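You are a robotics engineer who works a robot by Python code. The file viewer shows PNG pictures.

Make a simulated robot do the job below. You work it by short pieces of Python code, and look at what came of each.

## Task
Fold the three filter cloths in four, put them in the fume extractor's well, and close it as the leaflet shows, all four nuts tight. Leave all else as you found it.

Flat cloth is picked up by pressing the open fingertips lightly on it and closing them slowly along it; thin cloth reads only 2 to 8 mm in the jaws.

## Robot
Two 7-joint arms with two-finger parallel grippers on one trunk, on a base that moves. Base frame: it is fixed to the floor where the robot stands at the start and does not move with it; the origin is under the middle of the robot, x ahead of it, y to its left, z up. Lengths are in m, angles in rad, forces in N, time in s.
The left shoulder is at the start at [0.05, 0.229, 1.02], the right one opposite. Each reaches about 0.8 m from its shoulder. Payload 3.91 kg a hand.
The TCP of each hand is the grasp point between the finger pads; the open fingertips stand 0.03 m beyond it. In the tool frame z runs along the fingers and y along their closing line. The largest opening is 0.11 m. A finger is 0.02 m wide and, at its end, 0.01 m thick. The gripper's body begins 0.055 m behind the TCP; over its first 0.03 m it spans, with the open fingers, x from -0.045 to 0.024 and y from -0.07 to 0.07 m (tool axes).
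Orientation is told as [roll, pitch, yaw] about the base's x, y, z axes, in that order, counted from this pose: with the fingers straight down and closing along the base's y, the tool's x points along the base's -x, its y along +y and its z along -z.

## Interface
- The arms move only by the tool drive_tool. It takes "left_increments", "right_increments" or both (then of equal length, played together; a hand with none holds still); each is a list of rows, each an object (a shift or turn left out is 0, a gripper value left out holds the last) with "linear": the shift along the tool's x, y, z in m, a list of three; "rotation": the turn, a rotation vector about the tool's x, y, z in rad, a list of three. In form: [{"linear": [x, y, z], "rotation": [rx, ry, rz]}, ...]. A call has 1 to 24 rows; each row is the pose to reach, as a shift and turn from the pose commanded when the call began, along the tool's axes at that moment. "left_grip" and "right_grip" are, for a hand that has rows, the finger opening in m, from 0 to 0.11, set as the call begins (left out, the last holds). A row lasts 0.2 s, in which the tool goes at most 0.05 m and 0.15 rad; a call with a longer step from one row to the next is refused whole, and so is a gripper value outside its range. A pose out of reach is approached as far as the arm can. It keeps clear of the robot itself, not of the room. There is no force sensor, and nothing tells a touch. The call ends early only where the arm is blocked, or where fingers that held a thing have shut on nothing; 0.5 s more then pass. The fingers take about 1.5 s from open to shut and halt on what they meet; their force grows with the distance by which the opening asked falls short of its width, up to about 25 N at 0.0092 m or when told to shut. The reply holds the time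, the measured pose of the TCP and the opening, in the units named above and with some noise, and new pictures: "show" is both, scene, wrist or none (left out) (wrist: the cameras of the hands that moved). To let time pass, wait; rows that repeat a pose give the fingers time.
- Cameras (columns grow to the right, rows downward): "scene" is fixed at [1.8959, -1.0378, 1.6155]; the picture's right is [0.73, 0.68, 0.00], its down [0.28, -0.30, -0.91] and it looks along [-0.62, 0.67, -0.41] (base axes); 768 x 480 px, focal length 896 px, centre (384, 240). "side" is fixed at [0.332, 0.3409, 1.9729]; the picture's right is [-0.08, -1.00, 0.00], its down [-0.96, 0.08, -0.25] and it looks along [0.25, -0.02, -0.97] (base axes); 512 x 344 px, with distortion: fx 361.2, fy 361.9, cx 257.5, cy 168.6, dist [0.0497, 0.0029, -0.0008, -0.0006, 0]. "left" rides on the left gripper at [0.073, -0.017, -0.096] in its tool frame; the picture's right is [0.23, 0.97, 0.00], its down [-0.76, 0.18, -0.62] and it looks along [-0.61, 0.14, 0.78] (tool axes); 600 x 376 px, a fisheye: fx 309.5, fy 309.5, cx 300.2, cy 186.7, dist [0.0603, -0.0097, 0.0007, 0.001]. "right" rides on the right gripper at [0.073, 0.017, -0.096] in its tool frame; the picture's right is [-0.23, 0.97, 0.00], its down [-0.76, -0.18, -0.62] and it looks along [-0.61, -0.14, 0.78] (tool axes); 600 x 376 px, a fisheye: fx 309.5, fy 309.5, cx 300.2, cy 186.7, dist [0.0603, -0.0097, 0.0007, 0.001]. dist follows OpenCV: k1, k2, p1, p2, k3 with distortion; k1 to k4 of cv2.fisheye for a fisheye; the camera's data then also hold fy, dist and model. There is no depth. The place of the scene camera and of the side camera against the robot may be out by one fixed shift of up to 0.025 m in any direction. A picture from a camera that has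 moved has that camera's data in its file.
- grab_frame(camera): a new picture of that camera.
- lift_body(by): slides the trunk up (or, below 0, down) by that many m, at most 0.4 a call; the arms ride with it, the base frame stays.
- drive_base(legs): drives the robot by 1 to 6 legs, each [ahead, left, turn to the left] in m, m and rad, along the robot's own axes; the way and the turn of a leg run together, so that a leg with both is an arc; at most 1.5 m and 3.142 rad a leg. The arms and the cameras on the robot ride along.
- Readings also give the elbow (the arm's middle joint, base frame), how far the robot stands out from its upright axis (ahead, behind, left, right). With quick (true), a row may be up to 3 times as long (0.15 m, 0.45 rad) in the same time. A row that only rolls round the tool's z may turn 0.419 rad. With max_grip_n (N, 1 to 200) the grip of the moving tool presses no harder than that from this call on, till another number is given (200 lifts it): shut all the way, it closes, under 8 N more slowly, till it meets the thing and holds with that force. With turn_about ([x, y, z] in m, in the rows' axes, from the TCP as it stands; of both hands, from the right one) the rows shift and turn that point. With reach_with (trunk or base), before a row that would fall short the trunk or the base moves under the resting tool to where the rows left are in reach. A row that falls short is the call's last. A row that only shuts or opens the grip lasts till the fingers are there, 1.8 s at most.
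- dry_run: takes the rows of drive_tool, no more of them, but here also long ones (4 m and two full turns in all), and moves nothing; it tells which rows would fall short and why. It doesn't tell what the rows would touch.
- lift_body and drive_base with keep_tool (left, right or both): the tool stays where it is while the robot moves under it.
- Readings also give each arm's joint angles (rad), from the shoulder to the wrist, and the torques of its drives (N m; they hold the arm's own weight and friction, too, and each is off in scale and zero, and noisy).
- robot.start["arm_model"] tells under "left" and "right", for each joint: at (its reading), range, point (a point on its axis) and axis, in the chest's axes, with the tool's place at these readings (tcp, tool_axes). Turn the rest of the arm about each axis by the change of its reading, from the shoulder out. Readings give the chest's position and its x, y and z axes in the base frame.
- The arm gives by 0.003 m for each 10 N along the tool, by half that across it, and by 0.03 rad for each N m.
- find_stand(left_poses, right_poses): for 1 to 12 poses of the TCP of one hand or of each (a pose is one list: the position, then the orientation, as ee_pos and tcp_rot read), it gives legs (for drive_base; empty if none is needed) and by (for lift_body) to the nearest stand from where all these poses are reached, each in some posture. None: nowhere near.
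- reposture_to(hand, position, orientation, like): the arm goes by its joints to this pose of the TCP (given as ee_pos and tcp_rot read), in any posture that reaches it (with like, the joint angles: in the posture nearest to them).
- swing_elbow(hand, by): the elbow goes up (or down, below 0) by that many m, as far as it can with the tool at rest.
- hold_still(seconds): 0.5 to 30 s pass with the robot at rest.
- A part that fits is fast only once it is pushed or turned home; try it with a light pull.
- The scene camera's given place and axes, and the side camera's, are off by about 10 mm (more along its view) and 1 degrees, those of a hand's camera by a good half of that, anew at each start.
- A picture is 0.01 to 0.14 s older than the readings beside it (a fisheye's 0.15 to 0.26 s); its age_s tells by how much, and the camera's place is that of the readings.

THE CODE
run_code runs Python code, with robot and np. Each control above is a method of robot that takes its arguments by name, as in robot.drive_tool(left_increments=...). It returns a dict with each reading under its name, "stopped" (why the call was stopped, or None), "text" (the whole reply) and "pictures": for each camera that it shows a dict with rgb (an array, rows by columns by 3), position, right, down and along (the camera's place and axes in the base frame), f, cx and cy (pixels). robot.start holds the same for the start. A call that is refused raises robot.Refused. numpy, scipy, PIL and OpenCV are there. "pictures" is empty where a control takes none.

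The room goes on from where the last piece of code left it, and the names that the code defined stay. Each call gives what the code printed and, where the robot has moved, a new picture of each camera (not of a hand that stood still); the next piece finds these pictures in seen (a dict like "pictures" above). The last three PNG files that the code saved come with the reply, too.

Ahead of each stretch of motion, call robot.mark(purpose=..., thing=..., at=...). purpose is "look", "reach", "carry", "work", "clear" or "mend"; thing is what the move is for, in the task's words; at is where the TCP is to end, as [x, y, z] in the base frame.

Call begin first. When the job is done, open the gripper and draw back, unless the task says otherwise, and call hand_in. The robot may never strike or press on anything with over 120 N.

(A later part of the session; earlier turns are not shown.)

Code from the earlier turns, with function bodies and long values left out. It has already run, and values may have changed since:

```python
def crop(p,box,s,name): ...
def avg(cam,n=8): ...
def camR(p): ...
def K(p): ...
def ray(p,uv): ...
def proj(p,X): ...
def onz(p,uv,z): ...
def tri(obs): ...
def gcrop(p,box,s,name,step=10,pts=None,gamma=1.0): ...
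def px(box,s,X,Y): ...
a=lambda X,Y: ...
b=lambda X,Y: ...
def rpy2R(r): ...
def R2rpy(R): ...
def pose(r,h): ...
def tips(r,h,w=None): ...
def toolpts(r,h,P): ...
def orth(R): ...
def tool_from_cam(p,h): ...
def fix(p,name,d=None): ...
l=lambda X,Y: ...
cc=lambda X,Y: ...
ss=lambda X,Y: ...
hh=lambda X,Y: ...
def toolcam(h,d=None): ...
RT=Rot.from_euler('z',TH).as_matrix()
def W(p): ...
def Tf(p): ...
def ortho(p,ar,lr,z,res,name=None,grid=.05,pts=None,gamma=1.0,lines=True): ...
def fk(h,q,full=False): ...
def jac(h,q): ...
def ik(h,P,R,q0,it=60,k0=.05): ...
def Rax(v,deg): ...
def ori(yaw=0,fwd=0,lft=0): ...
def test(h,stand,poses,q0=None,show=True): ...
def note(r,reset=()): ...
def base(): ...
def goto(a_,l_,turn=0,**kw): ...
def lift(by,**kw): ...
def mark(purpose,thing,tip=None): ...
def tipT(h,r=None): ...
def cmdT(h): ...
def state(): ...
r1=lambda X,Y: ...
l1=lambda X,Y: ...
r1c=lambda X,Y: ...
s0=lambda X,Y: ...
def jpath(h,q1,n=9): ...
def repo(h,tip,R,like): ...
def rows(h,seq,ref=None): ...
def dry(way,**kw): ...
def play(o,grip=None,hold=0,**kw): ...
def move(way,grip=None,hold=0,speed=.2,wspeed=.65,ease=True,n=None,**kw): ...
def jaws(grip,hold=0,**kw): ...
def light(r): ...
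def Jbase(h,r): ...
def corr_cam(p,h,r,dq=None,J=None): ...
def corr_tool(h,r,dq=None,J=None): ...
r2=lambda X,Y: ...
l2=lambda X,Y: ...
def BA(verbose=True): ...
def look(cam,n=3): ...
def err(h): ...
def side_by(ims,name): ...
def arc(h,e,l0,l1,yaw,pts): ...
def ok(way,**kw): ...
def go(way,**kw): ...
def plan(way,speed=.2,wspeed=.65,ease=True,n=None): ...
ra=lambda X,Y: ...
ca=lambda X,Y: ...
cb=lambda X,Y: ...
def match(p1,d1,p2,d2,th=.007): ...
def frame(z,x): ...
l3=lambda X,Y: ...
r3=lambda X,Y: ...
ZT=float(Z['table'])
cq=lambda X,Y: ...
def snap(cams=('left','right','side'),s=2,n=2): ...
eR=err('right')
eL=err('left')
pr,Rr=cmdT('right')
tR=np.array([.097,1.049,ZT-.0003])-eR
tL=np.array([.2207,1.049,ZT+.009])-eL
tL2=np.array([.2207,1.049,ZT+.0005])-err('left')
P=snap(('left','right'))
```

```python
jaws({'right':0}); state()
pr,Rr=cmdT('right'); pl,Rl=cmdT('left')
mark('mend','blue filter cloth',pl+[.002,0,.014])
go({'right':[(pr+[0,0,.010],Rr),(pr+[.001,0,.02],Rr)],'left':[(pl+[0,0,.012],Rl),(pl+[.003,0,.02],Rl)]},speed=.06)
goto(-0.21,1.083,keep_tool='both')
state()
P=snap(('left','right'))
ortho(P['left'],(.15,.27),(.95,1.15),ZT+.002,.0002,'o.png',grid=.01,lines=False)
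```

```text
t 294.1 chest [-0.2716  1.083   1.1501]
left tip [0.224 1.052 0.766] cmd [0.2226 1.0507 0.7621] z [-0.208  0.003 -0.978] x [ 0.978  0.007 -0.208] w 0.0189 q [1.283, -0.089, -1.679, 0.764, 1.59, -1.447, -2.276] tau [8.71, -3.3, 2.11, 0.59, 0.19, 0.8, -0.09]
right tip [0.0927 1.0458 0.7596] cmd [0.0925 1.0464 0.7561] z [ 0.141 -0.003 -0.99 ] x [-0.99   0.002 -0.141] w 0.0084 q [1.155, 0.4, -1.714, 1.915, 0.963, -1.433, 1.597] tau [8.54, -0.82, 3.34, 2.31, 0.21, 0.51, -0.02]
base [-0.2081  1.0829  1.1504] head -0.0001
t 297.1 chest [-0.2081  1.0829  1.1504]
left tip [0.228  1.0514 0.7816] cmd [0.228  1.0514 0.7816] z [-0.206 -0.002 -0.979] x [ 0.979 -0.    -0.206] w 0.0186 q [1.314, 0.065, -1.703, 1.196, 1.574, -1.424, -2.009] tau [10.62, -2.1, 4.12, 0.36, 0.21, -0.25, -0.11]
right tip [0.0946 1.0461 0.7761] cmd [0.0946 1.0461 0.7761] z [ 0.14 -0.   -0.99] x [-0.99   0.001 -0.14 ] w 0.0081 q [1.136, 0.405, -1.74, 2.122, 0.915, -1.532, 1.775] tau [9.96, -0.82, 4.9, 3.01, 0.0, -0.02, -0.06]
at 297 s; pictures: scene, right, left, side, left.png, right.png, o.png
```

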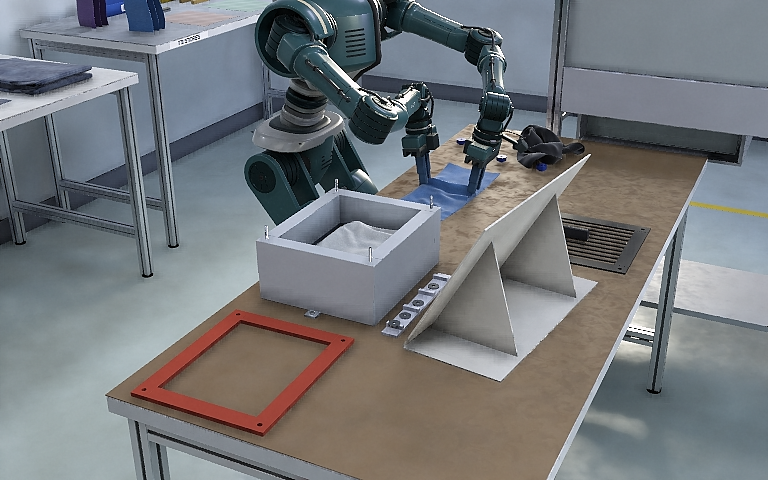

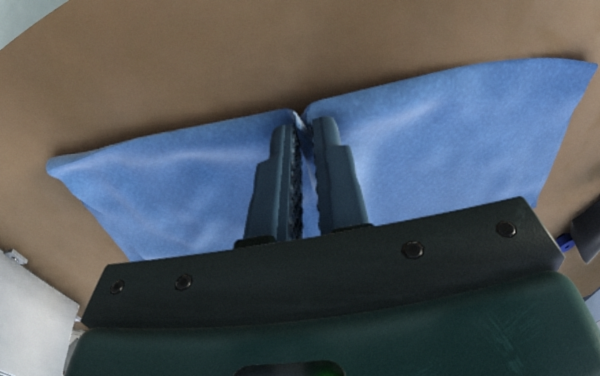

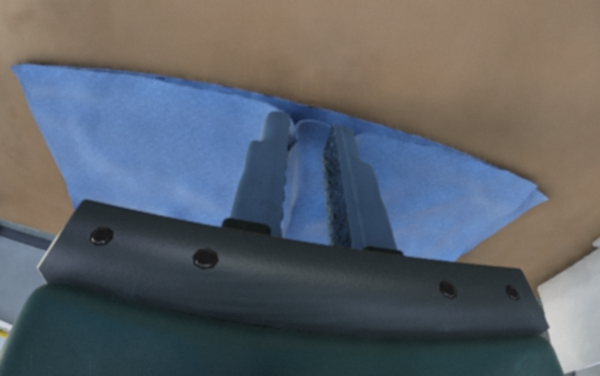

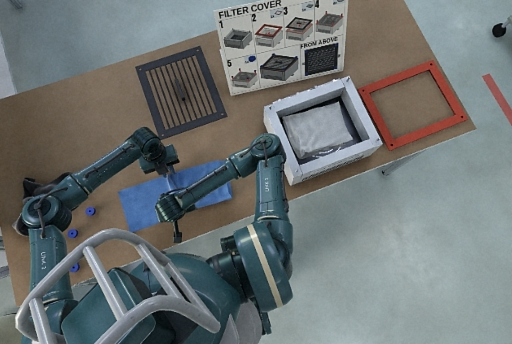

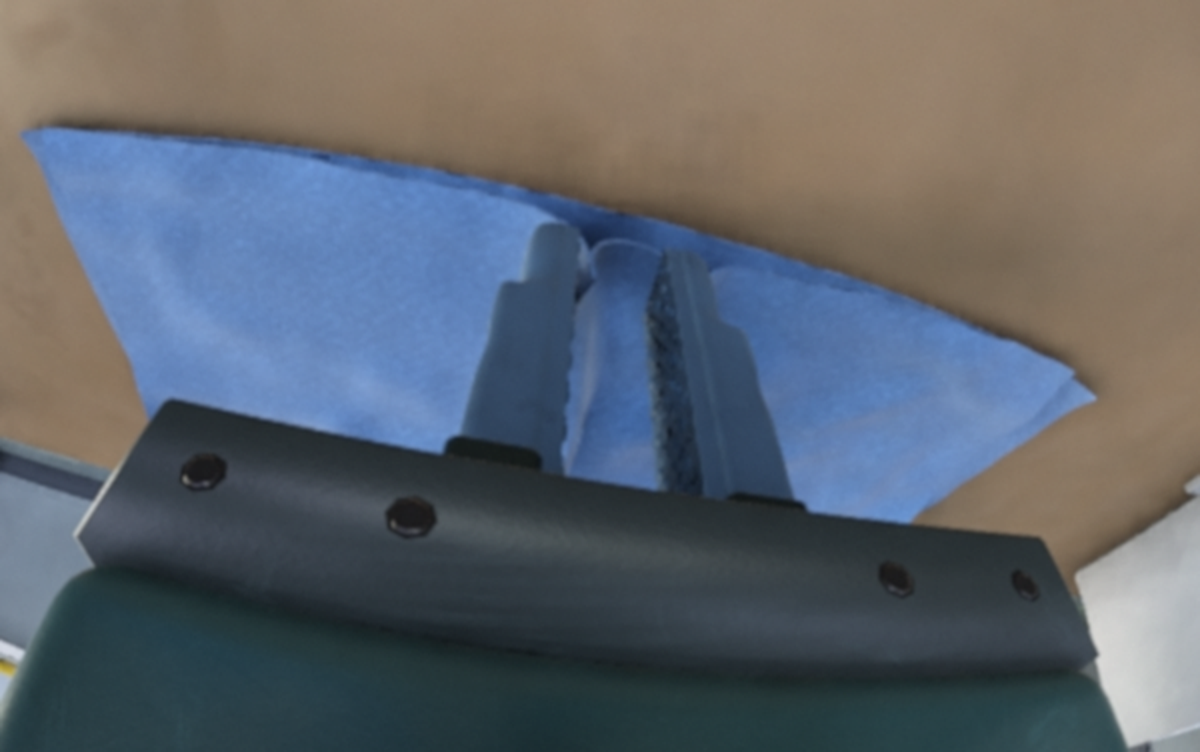

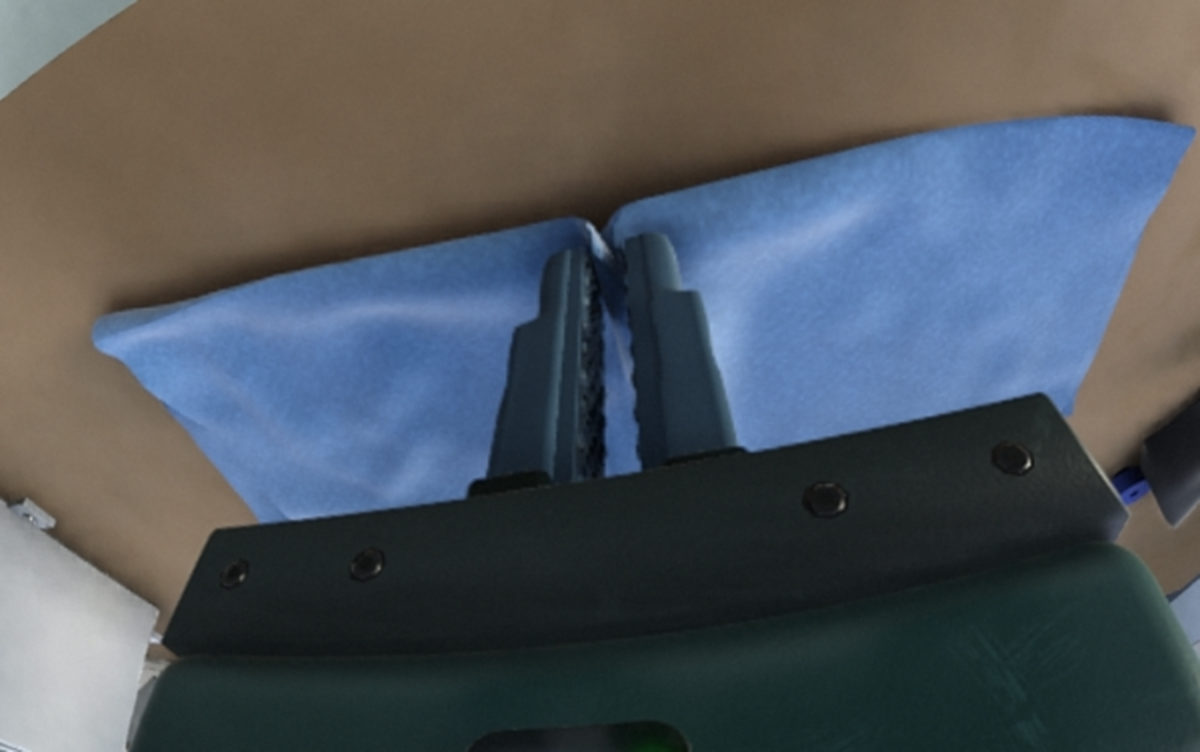

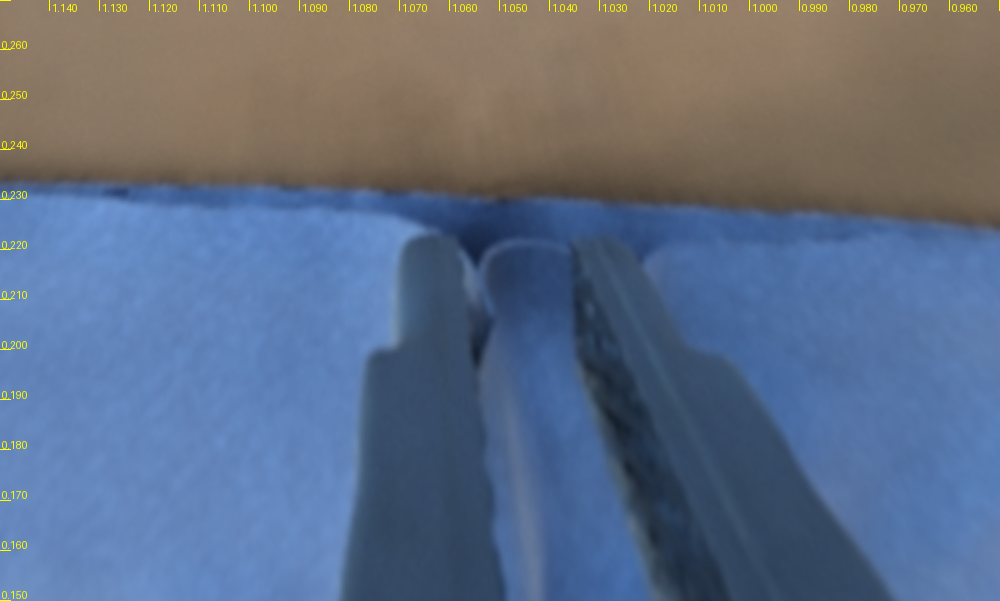

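```python
RL=ori(-183,-26); eL=err('left')
tL=np.array([.2186,1.046,ZT+.011])-eL
mark('reach','blue filter cloth',tL)
go({'left':[(np.array([.228,1.047,.787])-eL,ori(-182,-20)),(np.array([.222,1.046,.783])-eL,RL)]},grip={'left':.06},speed=.03,wspeed=.3)
eL=err('left'); tL=np.array([.2186,1.046,ZT+.010])-eL
go({'left':[(tL,RL)]},speed=.03)
state()
P=snap(('left',))
ortho(P['left'],(.15,.27),(.95,1.15),ZT+.002,.0002,'o.png',grid=.01,lines=False)
```

```text
t 299.8 chest [-0.2093  1.0828  1.1503]
left tip [0.2194 1.0471 0.7723] cmd [0.2205 1.0475 0.7714] z [-0.439 -0.004 -0.898] x [ 0.897 -0.054 -0.439] w 0.0597 q [1.239, -0.065, -1.641, 0.845, 1.717, -1.592, -2.288] tau [10.82, -2.8, 2.95, 0.75, 0.19, -0.29, -0.03]
right tip [0.094  1.0461 0.7765] cmd [0.0946 1.0461 0.7761] z [ 0.14 -0.   -0.99] x [-0.99   0.001 -0.14 ] w 0.0081 q [1.136, 0.405, -1.74, 2.121, 0.915, -1.532, 1.775] tau [10.27, -0.41, 5.03, 3.24, -0.11, -0.02, -0.02]
at 300 s; pictures: scene, left, side, left.png, o.png
```

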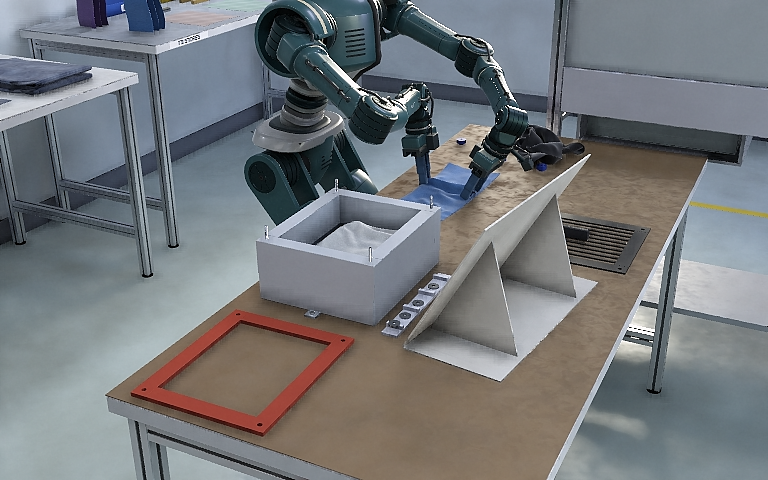

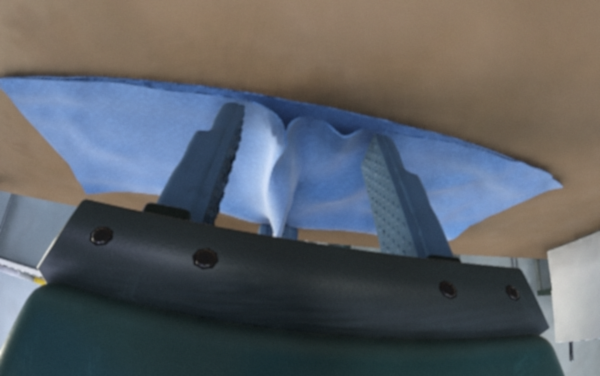

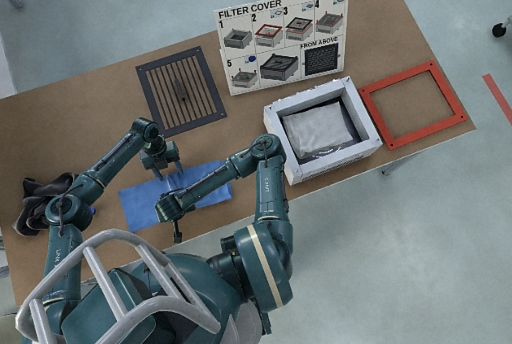

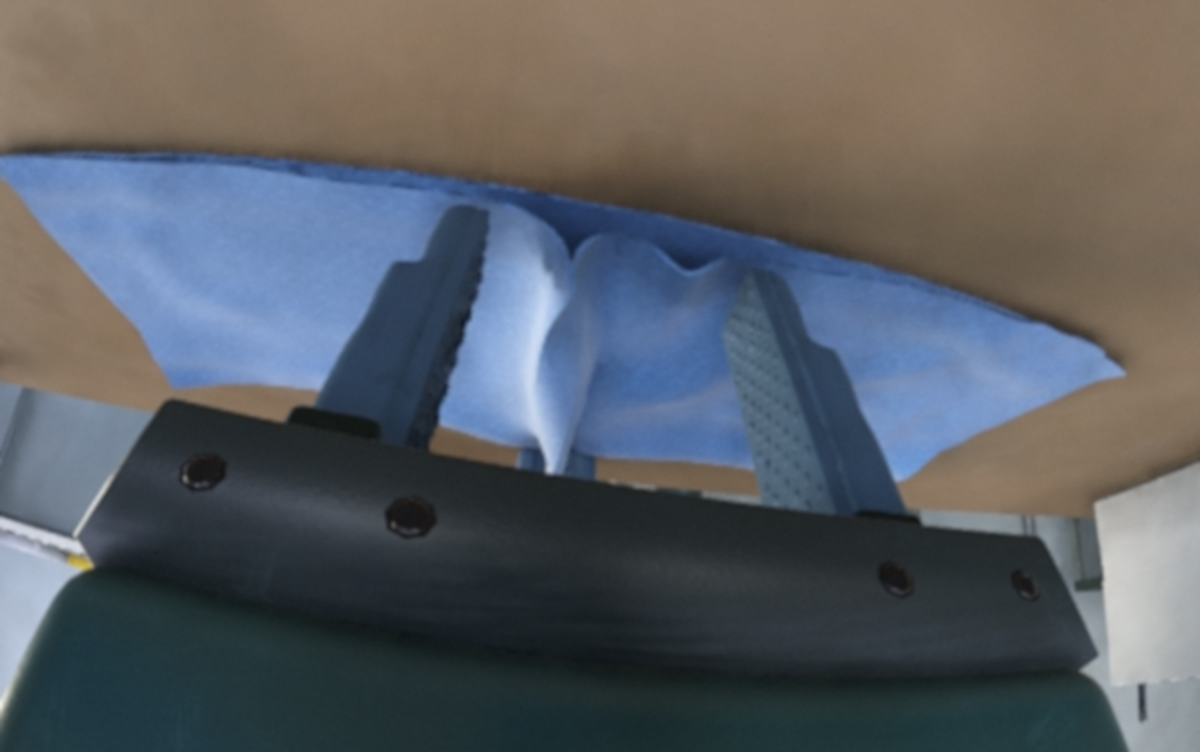

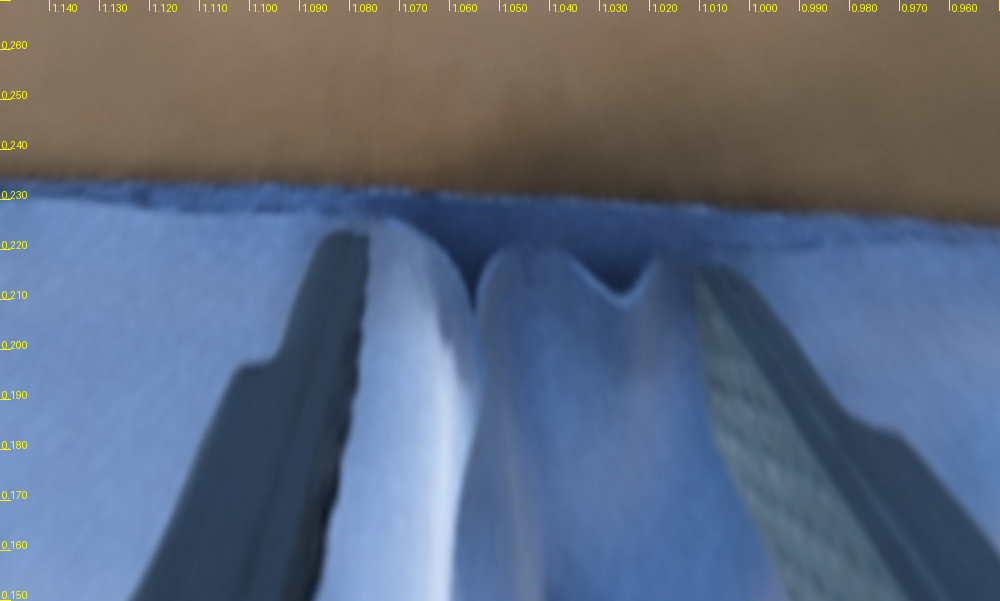

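```python
RL=Rax([0,0,1],-3)@ori(-180,-26)
tL=np.array([.2198,1.046,ZT+.002])-err('left')
mark('work','blue filter cloth',tL)
go({'left':[(tL,RL)]},speed=.02); state()
jaws({'left':.025}); state()
P=snap(('left',))
```

```text
t 301.0 chest [-0.2099  1.0828  1.1505]
left tip [0.2208 1.0472 0.768 ] cmd [0.2218 1.0475 0.7633] z [-0.438  0.029 -0.899] x [ 0.898 -0.044 -0.439] w 0.0597 q [1.236, -0.101, -1.655, 0.785, 1.703, -1.609, -2.302] tau [8.62, -2.0, 1.69, 0.25, -0.36, 0.8, -0.15]
right tip [0.0936 1.0461 0.7765] cmd [0.0946 1.0461 0.7761] z [ 0.14 -0.   -0.99] x [-0.99   0.001 -0.14 ] w 0.0081 q [1.136, 0.405, -1.74, 2.119, 0.915, -1.531, 1.775] tau [10.08, -0.48, 4.99, 3.41, -0.08, -0.01, -0.02]
t 302.2 chest [-0.2098  1.0831  1.1504]
left tip [0.222  1.0487 0.768 ] cmd [0.2218 1.0475 0.7633] z [-0.438  0.031 -0.898] x [ 0.897 -0.044 -0.439] w 0.0258 q [1.236, -0.103, -1.651, 0.778, 1.702, -1.613, -2.309] tau [8.11, -4.03, 2.26, 0.46, 0.1, 1.16, -0.18]
right tip [0.0937 1.0463 0.7767] cmd [0.0946 1.0461 0.7761] z [ 0.14 -0.   -0.99] x [-0.99   0.001 -0.14 ] w 0.0081 q [1.136, 0.405, -1.74, 2.121, 0.915, -1.532, 1.775] tau [10.34, -0.34, 4.95, 3.26, -0.11, -0.03, -0.04]
at 302 s; pictures: scene, left, side, left.png
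```

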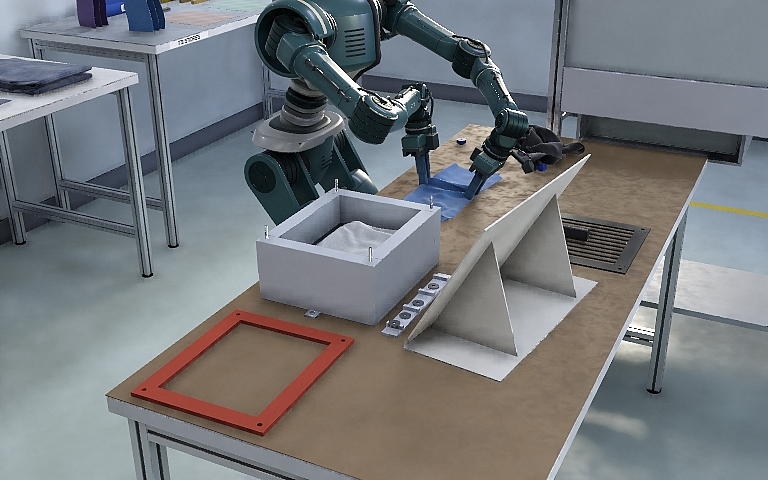

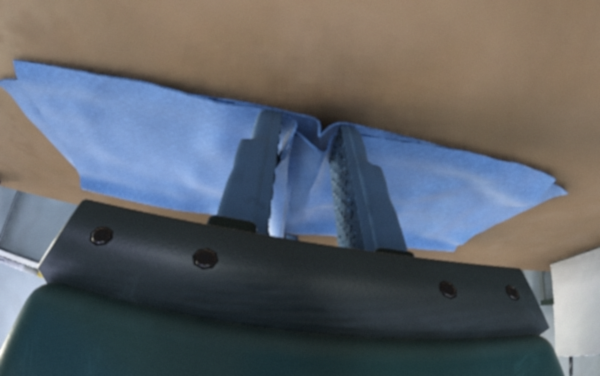

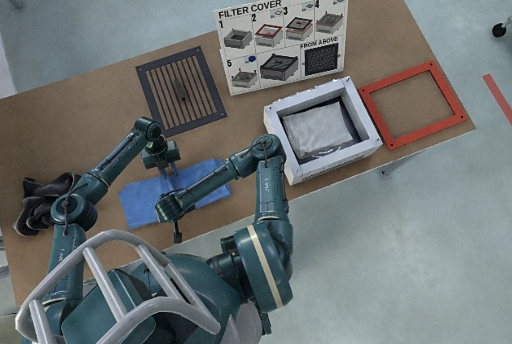

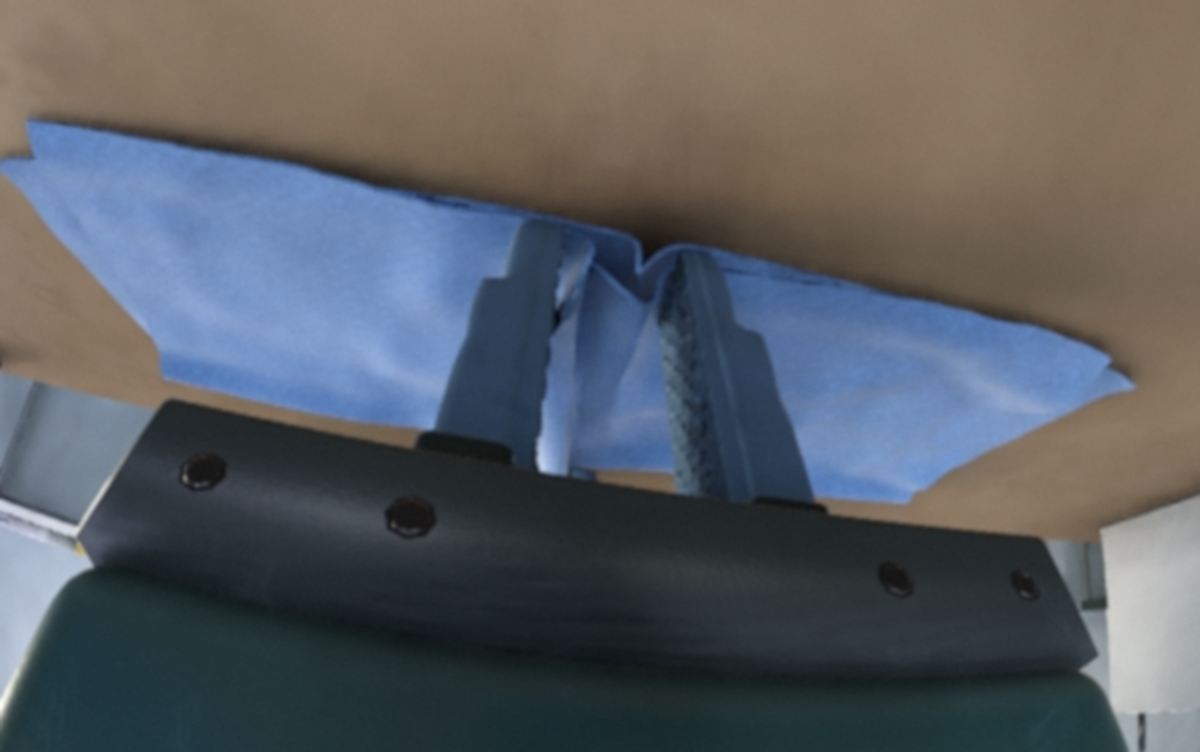

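```python
jaws({'left':.014})
pl,Rl=cmdT('left'); RL2=Rax([0,0,1],-1)@ori(-180,-14)
move({'left':[(pl+[-.0012,0,-.001],RL2)]},grip={'left':.014},speed=.02,wspeed=.35)
jaws({'left':0}); state()
P=snap(('left',))
```

```text
t 309.9 chest [-0.2097  1.083   1.1498]
left tip [0.2206 1.0469 0.7663] cmd [0.2206 1.0475 0.7623] z [-0.239  0.004 -0.971] x [ 0.971 -0.016 -0.239] w 0.0066 q [1.281, 0.033, -1.712, 1.138, 1.585, -1.424, -2.051] tau [7.79, -1.5, 1.96, 0.5, 0.08, -0.09, -0.07]
right tip [0.0936 1.0461 0.7768] cmd [0.0946 1.0461 0.7761] z [ 0.14 -0.   -0.99] x [-0.99   0.001 -0.14 ] w 0.0081 q [1.136, 0.405, -1.738, 2.122, 0.916, -1.532, 1.775] tau [10.27, -0.41, 4.98, 3.23, -0.1, -0.03, -0.04]
at 310 s; pictures: scene, left, side, left.png
```

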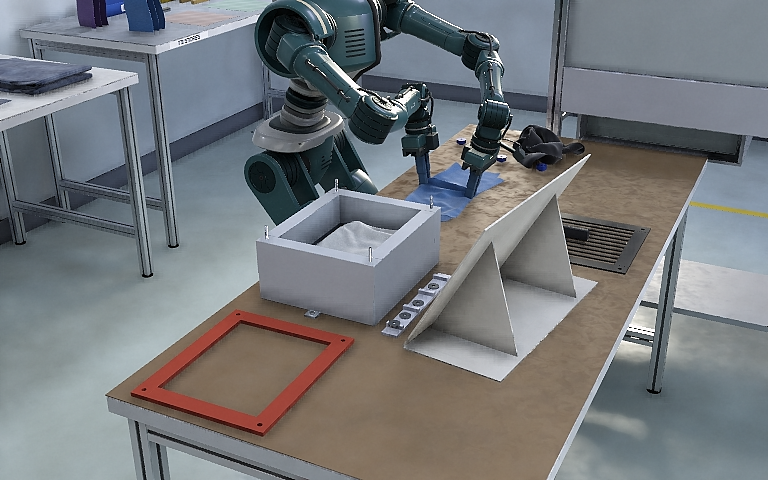

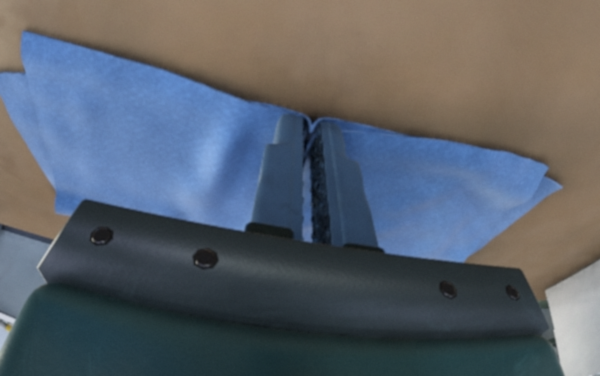

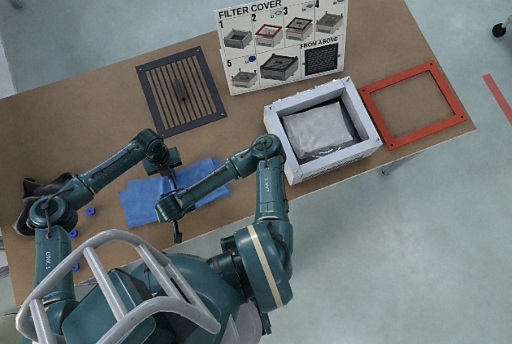

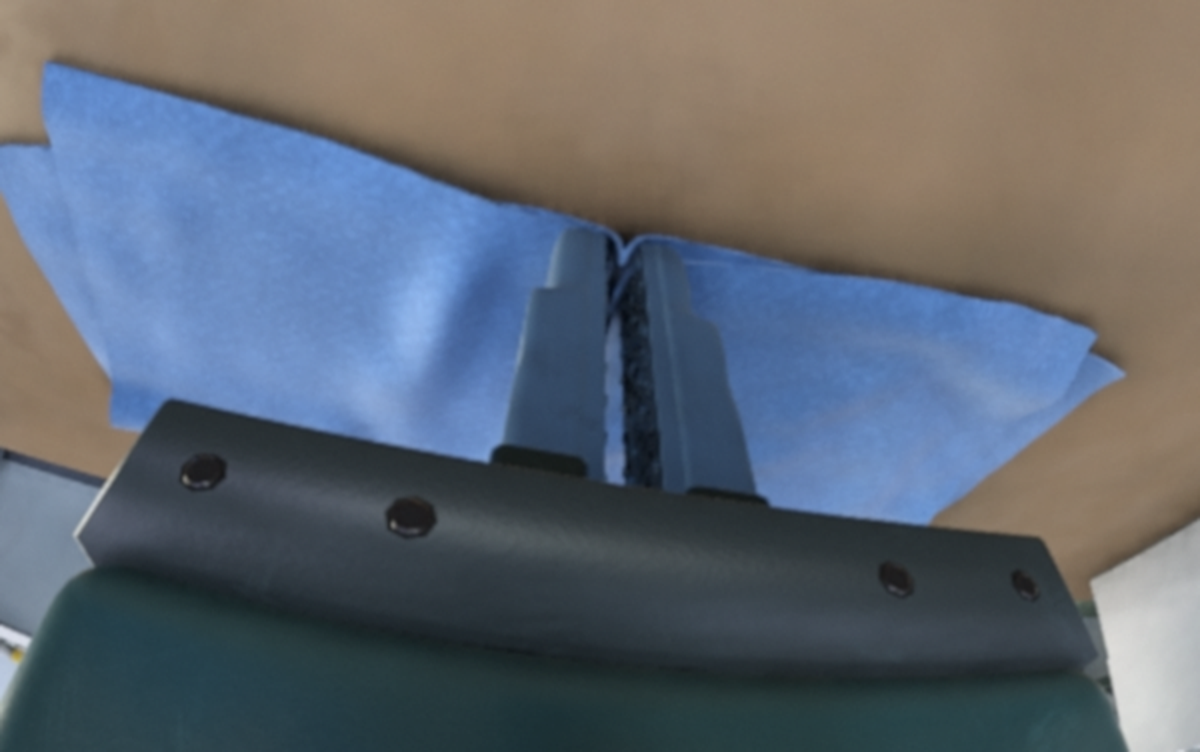

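```python
pr,Rr=cmdT('right'); pl,Rl=cmdT('left')
mark('work','blue filter cloth',[.235,1.047,1.105])
RLc=ori(-180,-12); RRc=ori(0,8)
way={'left':[(pl+[.001,0,.02],RLc),([.237,1.0475,.975],RLc),([.243,1.0475,1.105],RLc)],'right':[(pr+[0,0,.004],RRc),([.108,1.046,.969],RRc),([.114,1.046,1.099],RRc)]}
go(way,speed=.14)
state()
P=snap(('left','right'))
p2=look('scene',2); gcrop(p2,(370,20,550,220),5,'scene.png',20)
```

```text
t 313.2 chest [-0.2092  1.083   1.1497]
left tip [0.2417 1.0473 1.1054] cmd [0.243  1.0475 1.105 ] z [-0.209 -0.002 -0.978] x [ 0.978 -0.005 -0.209] w 0.006 q [1.908, 0.016, -1.522, 1.059, 2.04, -1.871, -2.016] tau [10.84, 2.61, 4.01, -1.28, -0.2, 0.02, 0.01]
right tip [0.1131 1.0461 1.0992] cmd [0.114 1.046 1.099] z [ 0.142 -0.002 -0.99 ] x [-0.99   0.002 -0.142] w 0.0024 q [1.92, 0.389, -1.314, 2.049, 1.902, -1.773, 1.721] tau [10.64, 0.15, 5.33, -1.75, 0.25, 0.01, -0.03]
at 314 s; pictures: scene, right, left, side, left.png, right.png, scene.png
```

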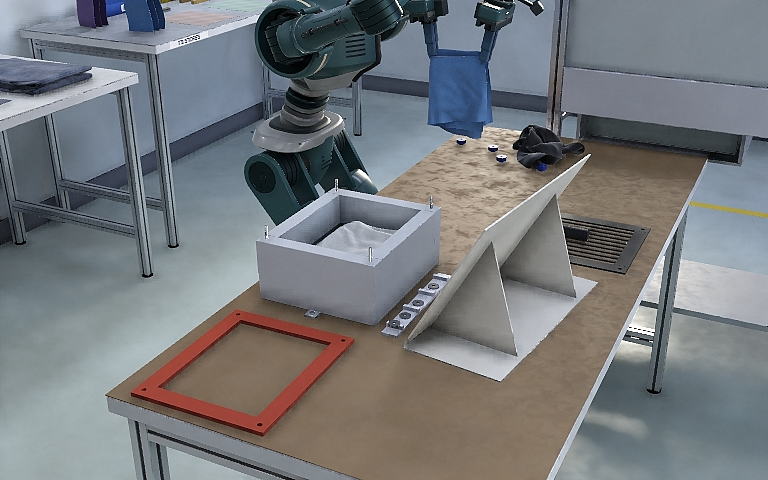

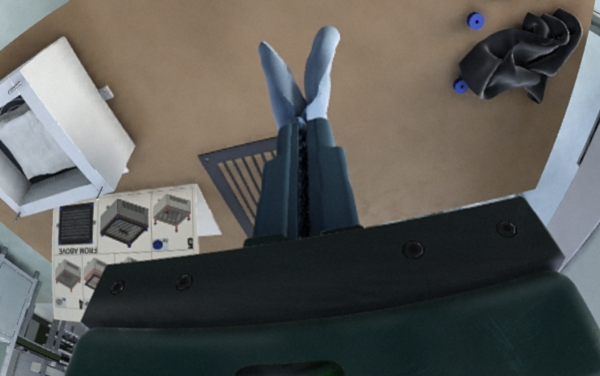

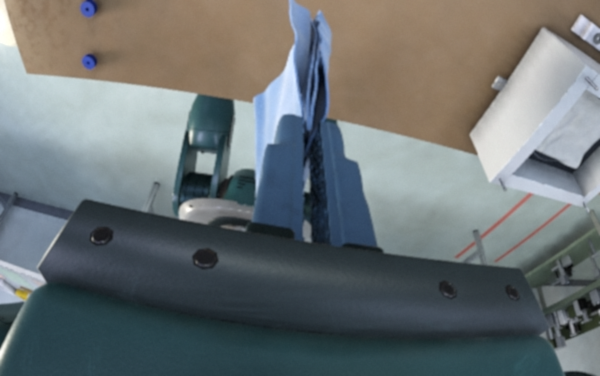

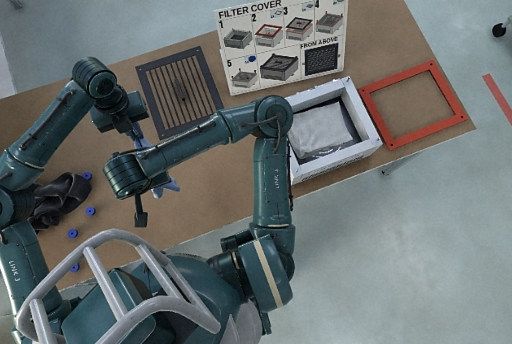

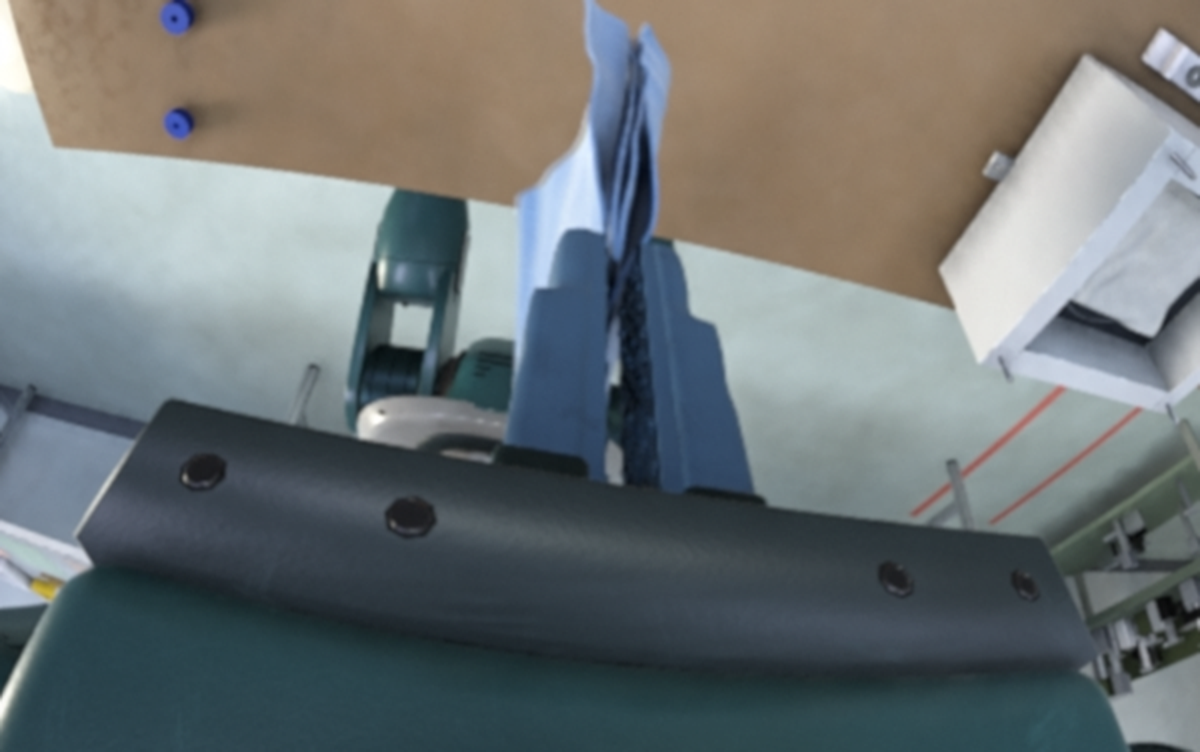

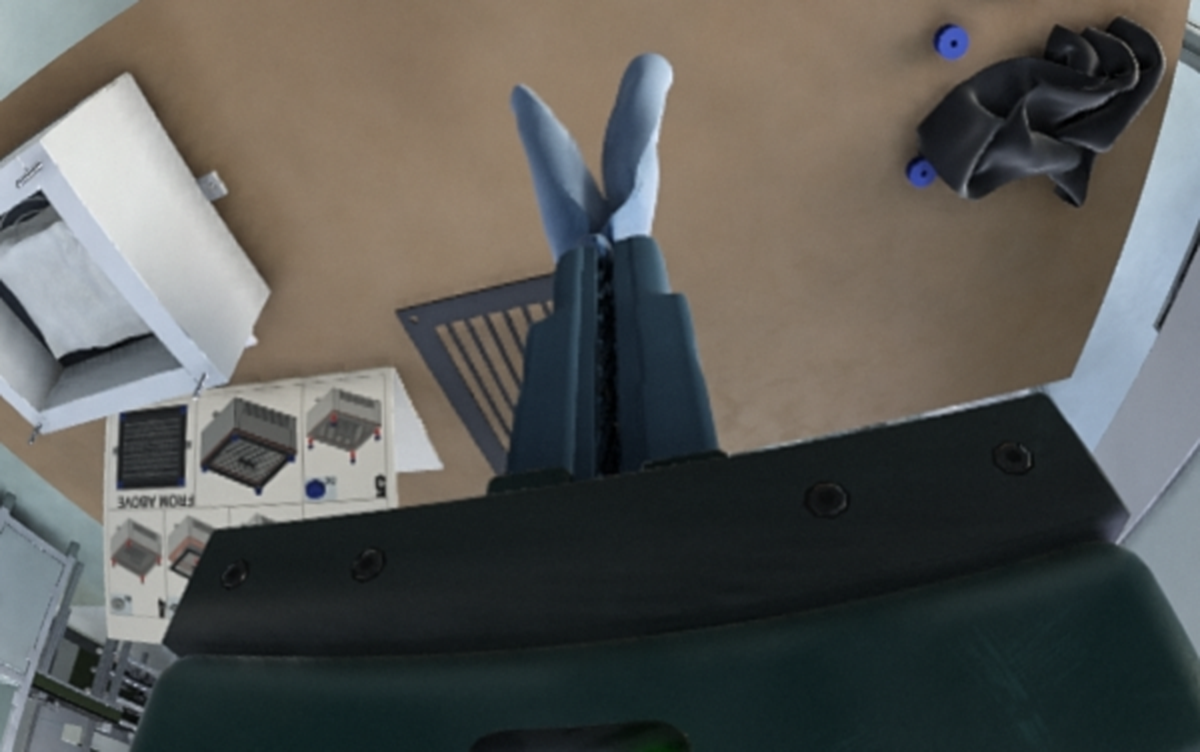

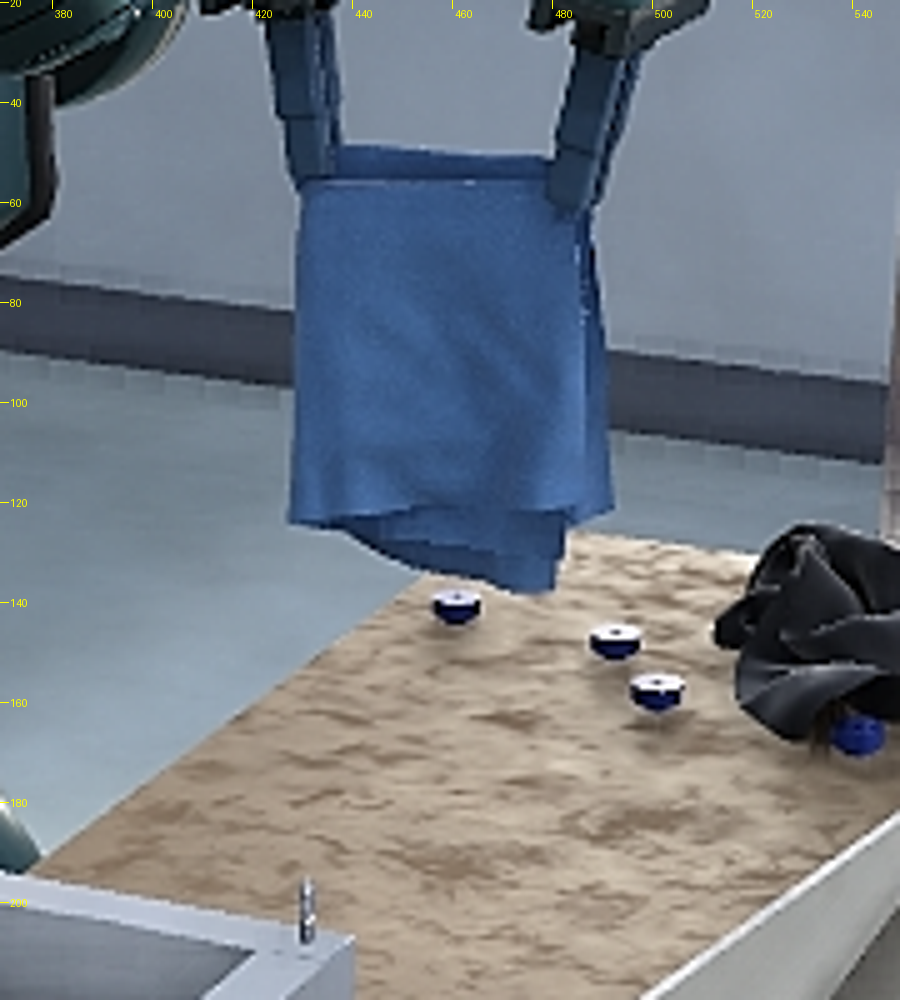

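```python
def onl(p,uv,l_):
    o=Tf(p['position']); d=RT.T@ray(p,uv); return o+d*(l_-o[1])/d[1]
for n_,uv in dict(spine_near=(437,48.5),spine_far=(479,51),tipL=(483,62),tipR=(432,57),outer_near=(427.3,124),outer_far=(487,121),outerL_far=(492,121.5),inner1=(482,131.5),inner2=(480.5,138)).items(): print(n_,onl(p2,uv,1.047))
gcrop(look('scene',4),(415,40,505,145),9,'scene.png',10,gamma=.7)
gcrop(look('left',3),(240,0,360,140),7,'c.png',10)
```

```text
spine_near [0.1244 1.047  1.1163]
spine_far [0.2284 1.047  1.1204]
tipL [0.2392 1.047  1.0962]
tipR [0.1121 1.047  1.0951]
outer_near [0.1027 1.047  0.9304]
outer_far [0.2552 1.047  0.9581]
outerL_far [0.2676 1.047  0.9585]
inner1 [0.2439 1.047  0.9308]
inner2 [0.2408 1.047  0.9143]
at 314 s; pictures: scene.png, c.png
```

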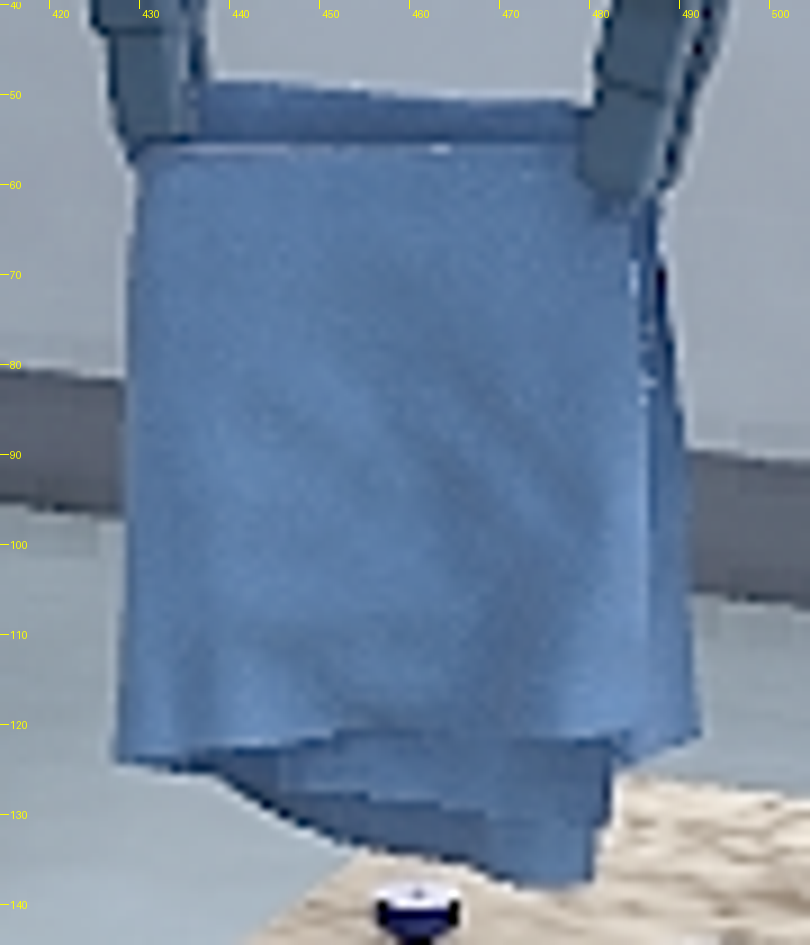

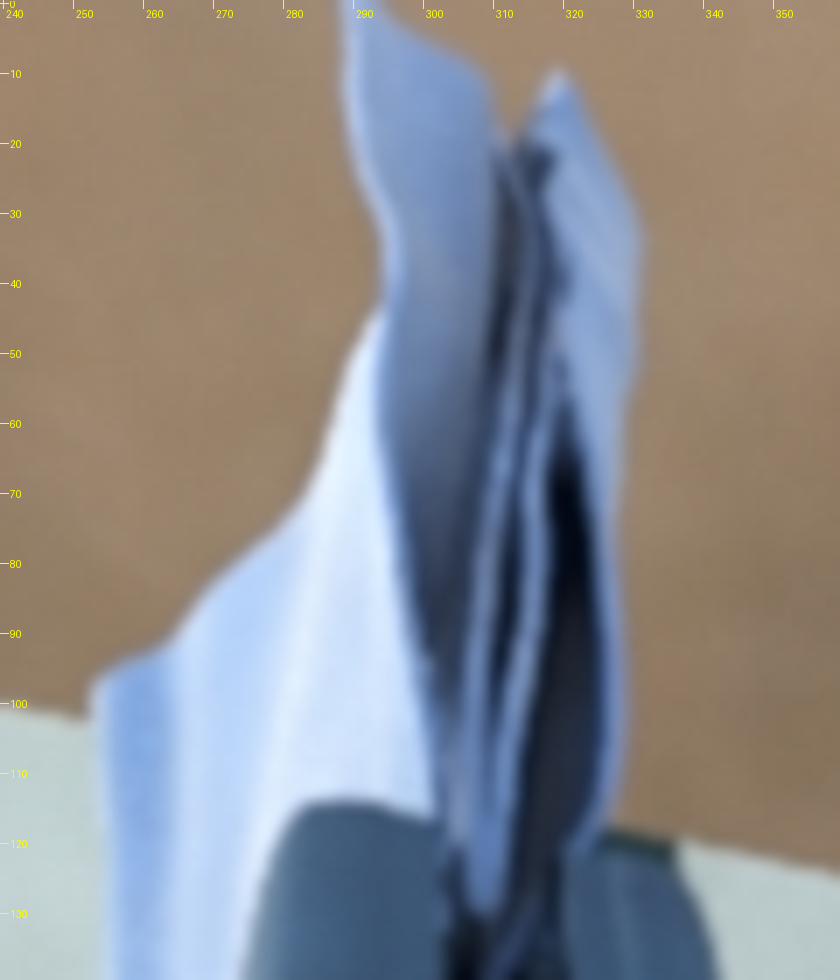

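```python
def rel(a_,l_,z_,B): 
    b0=Tf([*base()[0],0]); return np.array([a_-B[0]+b0[0],l_-B[1]+b0[1],z_])
B=(-0.226,0.56)
path=[(.524,.955),(.495,.91),(.468,.872),(.456,.850)]
way={'left':[(rel(.227,l_,z_+.002,B),RLc) for l_,z_ in path],'right':[(rel(.096,l_-.002,z_-.004,B),ori(0,t_)) for (l_,z_),t_ in zip(path,(8,7,5,4))]}
print(ok(way))
p=look('side',3); ortho(p,(.0,.35),(.33,.75),.83,.0005,'side.png',lines=False)
```

```text
True
at 314 s; pictures: scene, side, side.png
```

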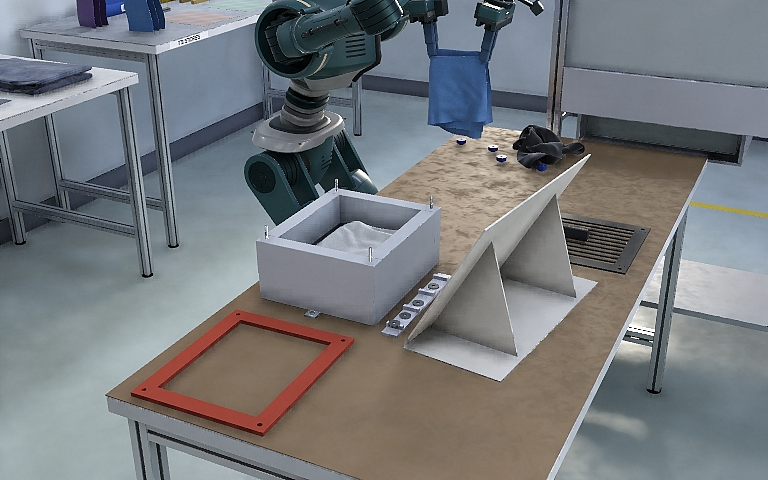

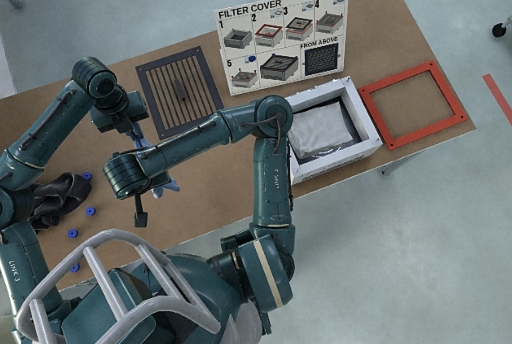

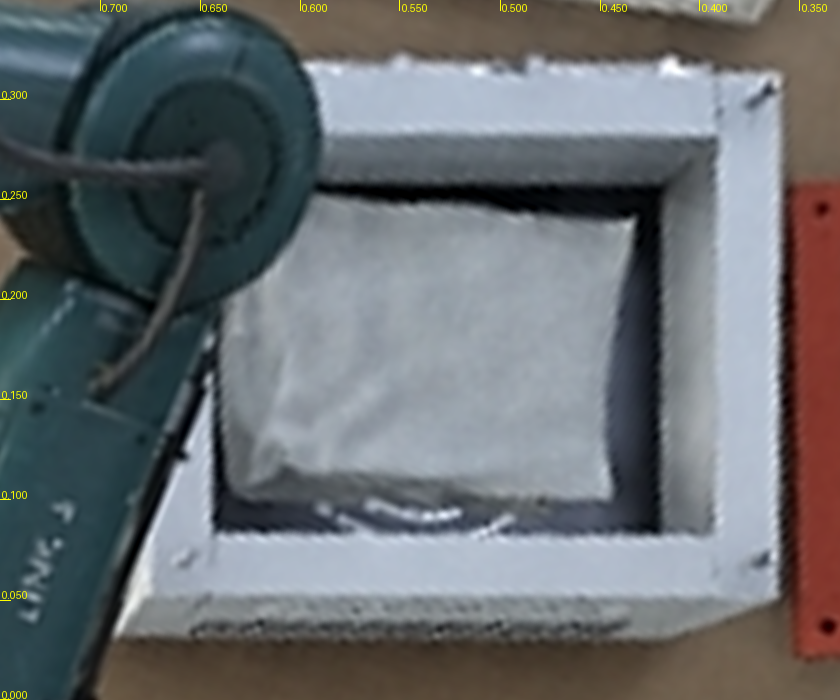

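```python
mark('carry','blue filter cloth',[.227,.524,.957])
go({'left':[([.2435,1.0475,.959],RLc)],'right':[([.1135,1.046,.953],RRc)]},speed=.16)
goto(-0.226,0.565)
state()
P=snap(('left','right'))
p2=look('scene',2); gcrop(p2,(240,110,460,330),4,'scene.png',20)
```

```text
base [-0.2248  0.557   1.1495] head -0.0001
t 321.0 chest [-0.2248  0.557   1.1495]
left tip [0.2267 0.522  0.9594] cmd [0.2267 0.522  0.9594] z [-0.208 -0.    -0.978] x [ 0.978 -0.004 -0.208] w 0.006 q [1.676, 0.075, -1.644, 1.237, 1.883, -1.627, -1.984] tau [11.48, 0.6, 4.35, -0.54, 0.09, -0.06, -0.05]
right tip [0.0974 0.52   0.9532] cmd [0.0974 0.52   0.9532] z [ 0.142 -0.    -0.99 ] x [-0.99   0.001 -0.142] w 0.0024 q [1.662, 0.407, -1.573, 2.211, 1.522, -1.581, 1.806] tau [11.19, -0.06, 5.41, -0.18, 0.01, -0.04, -0.02]
at 321 s; pictures: scene, right, left, side, left.png, right.png, scene.png
```

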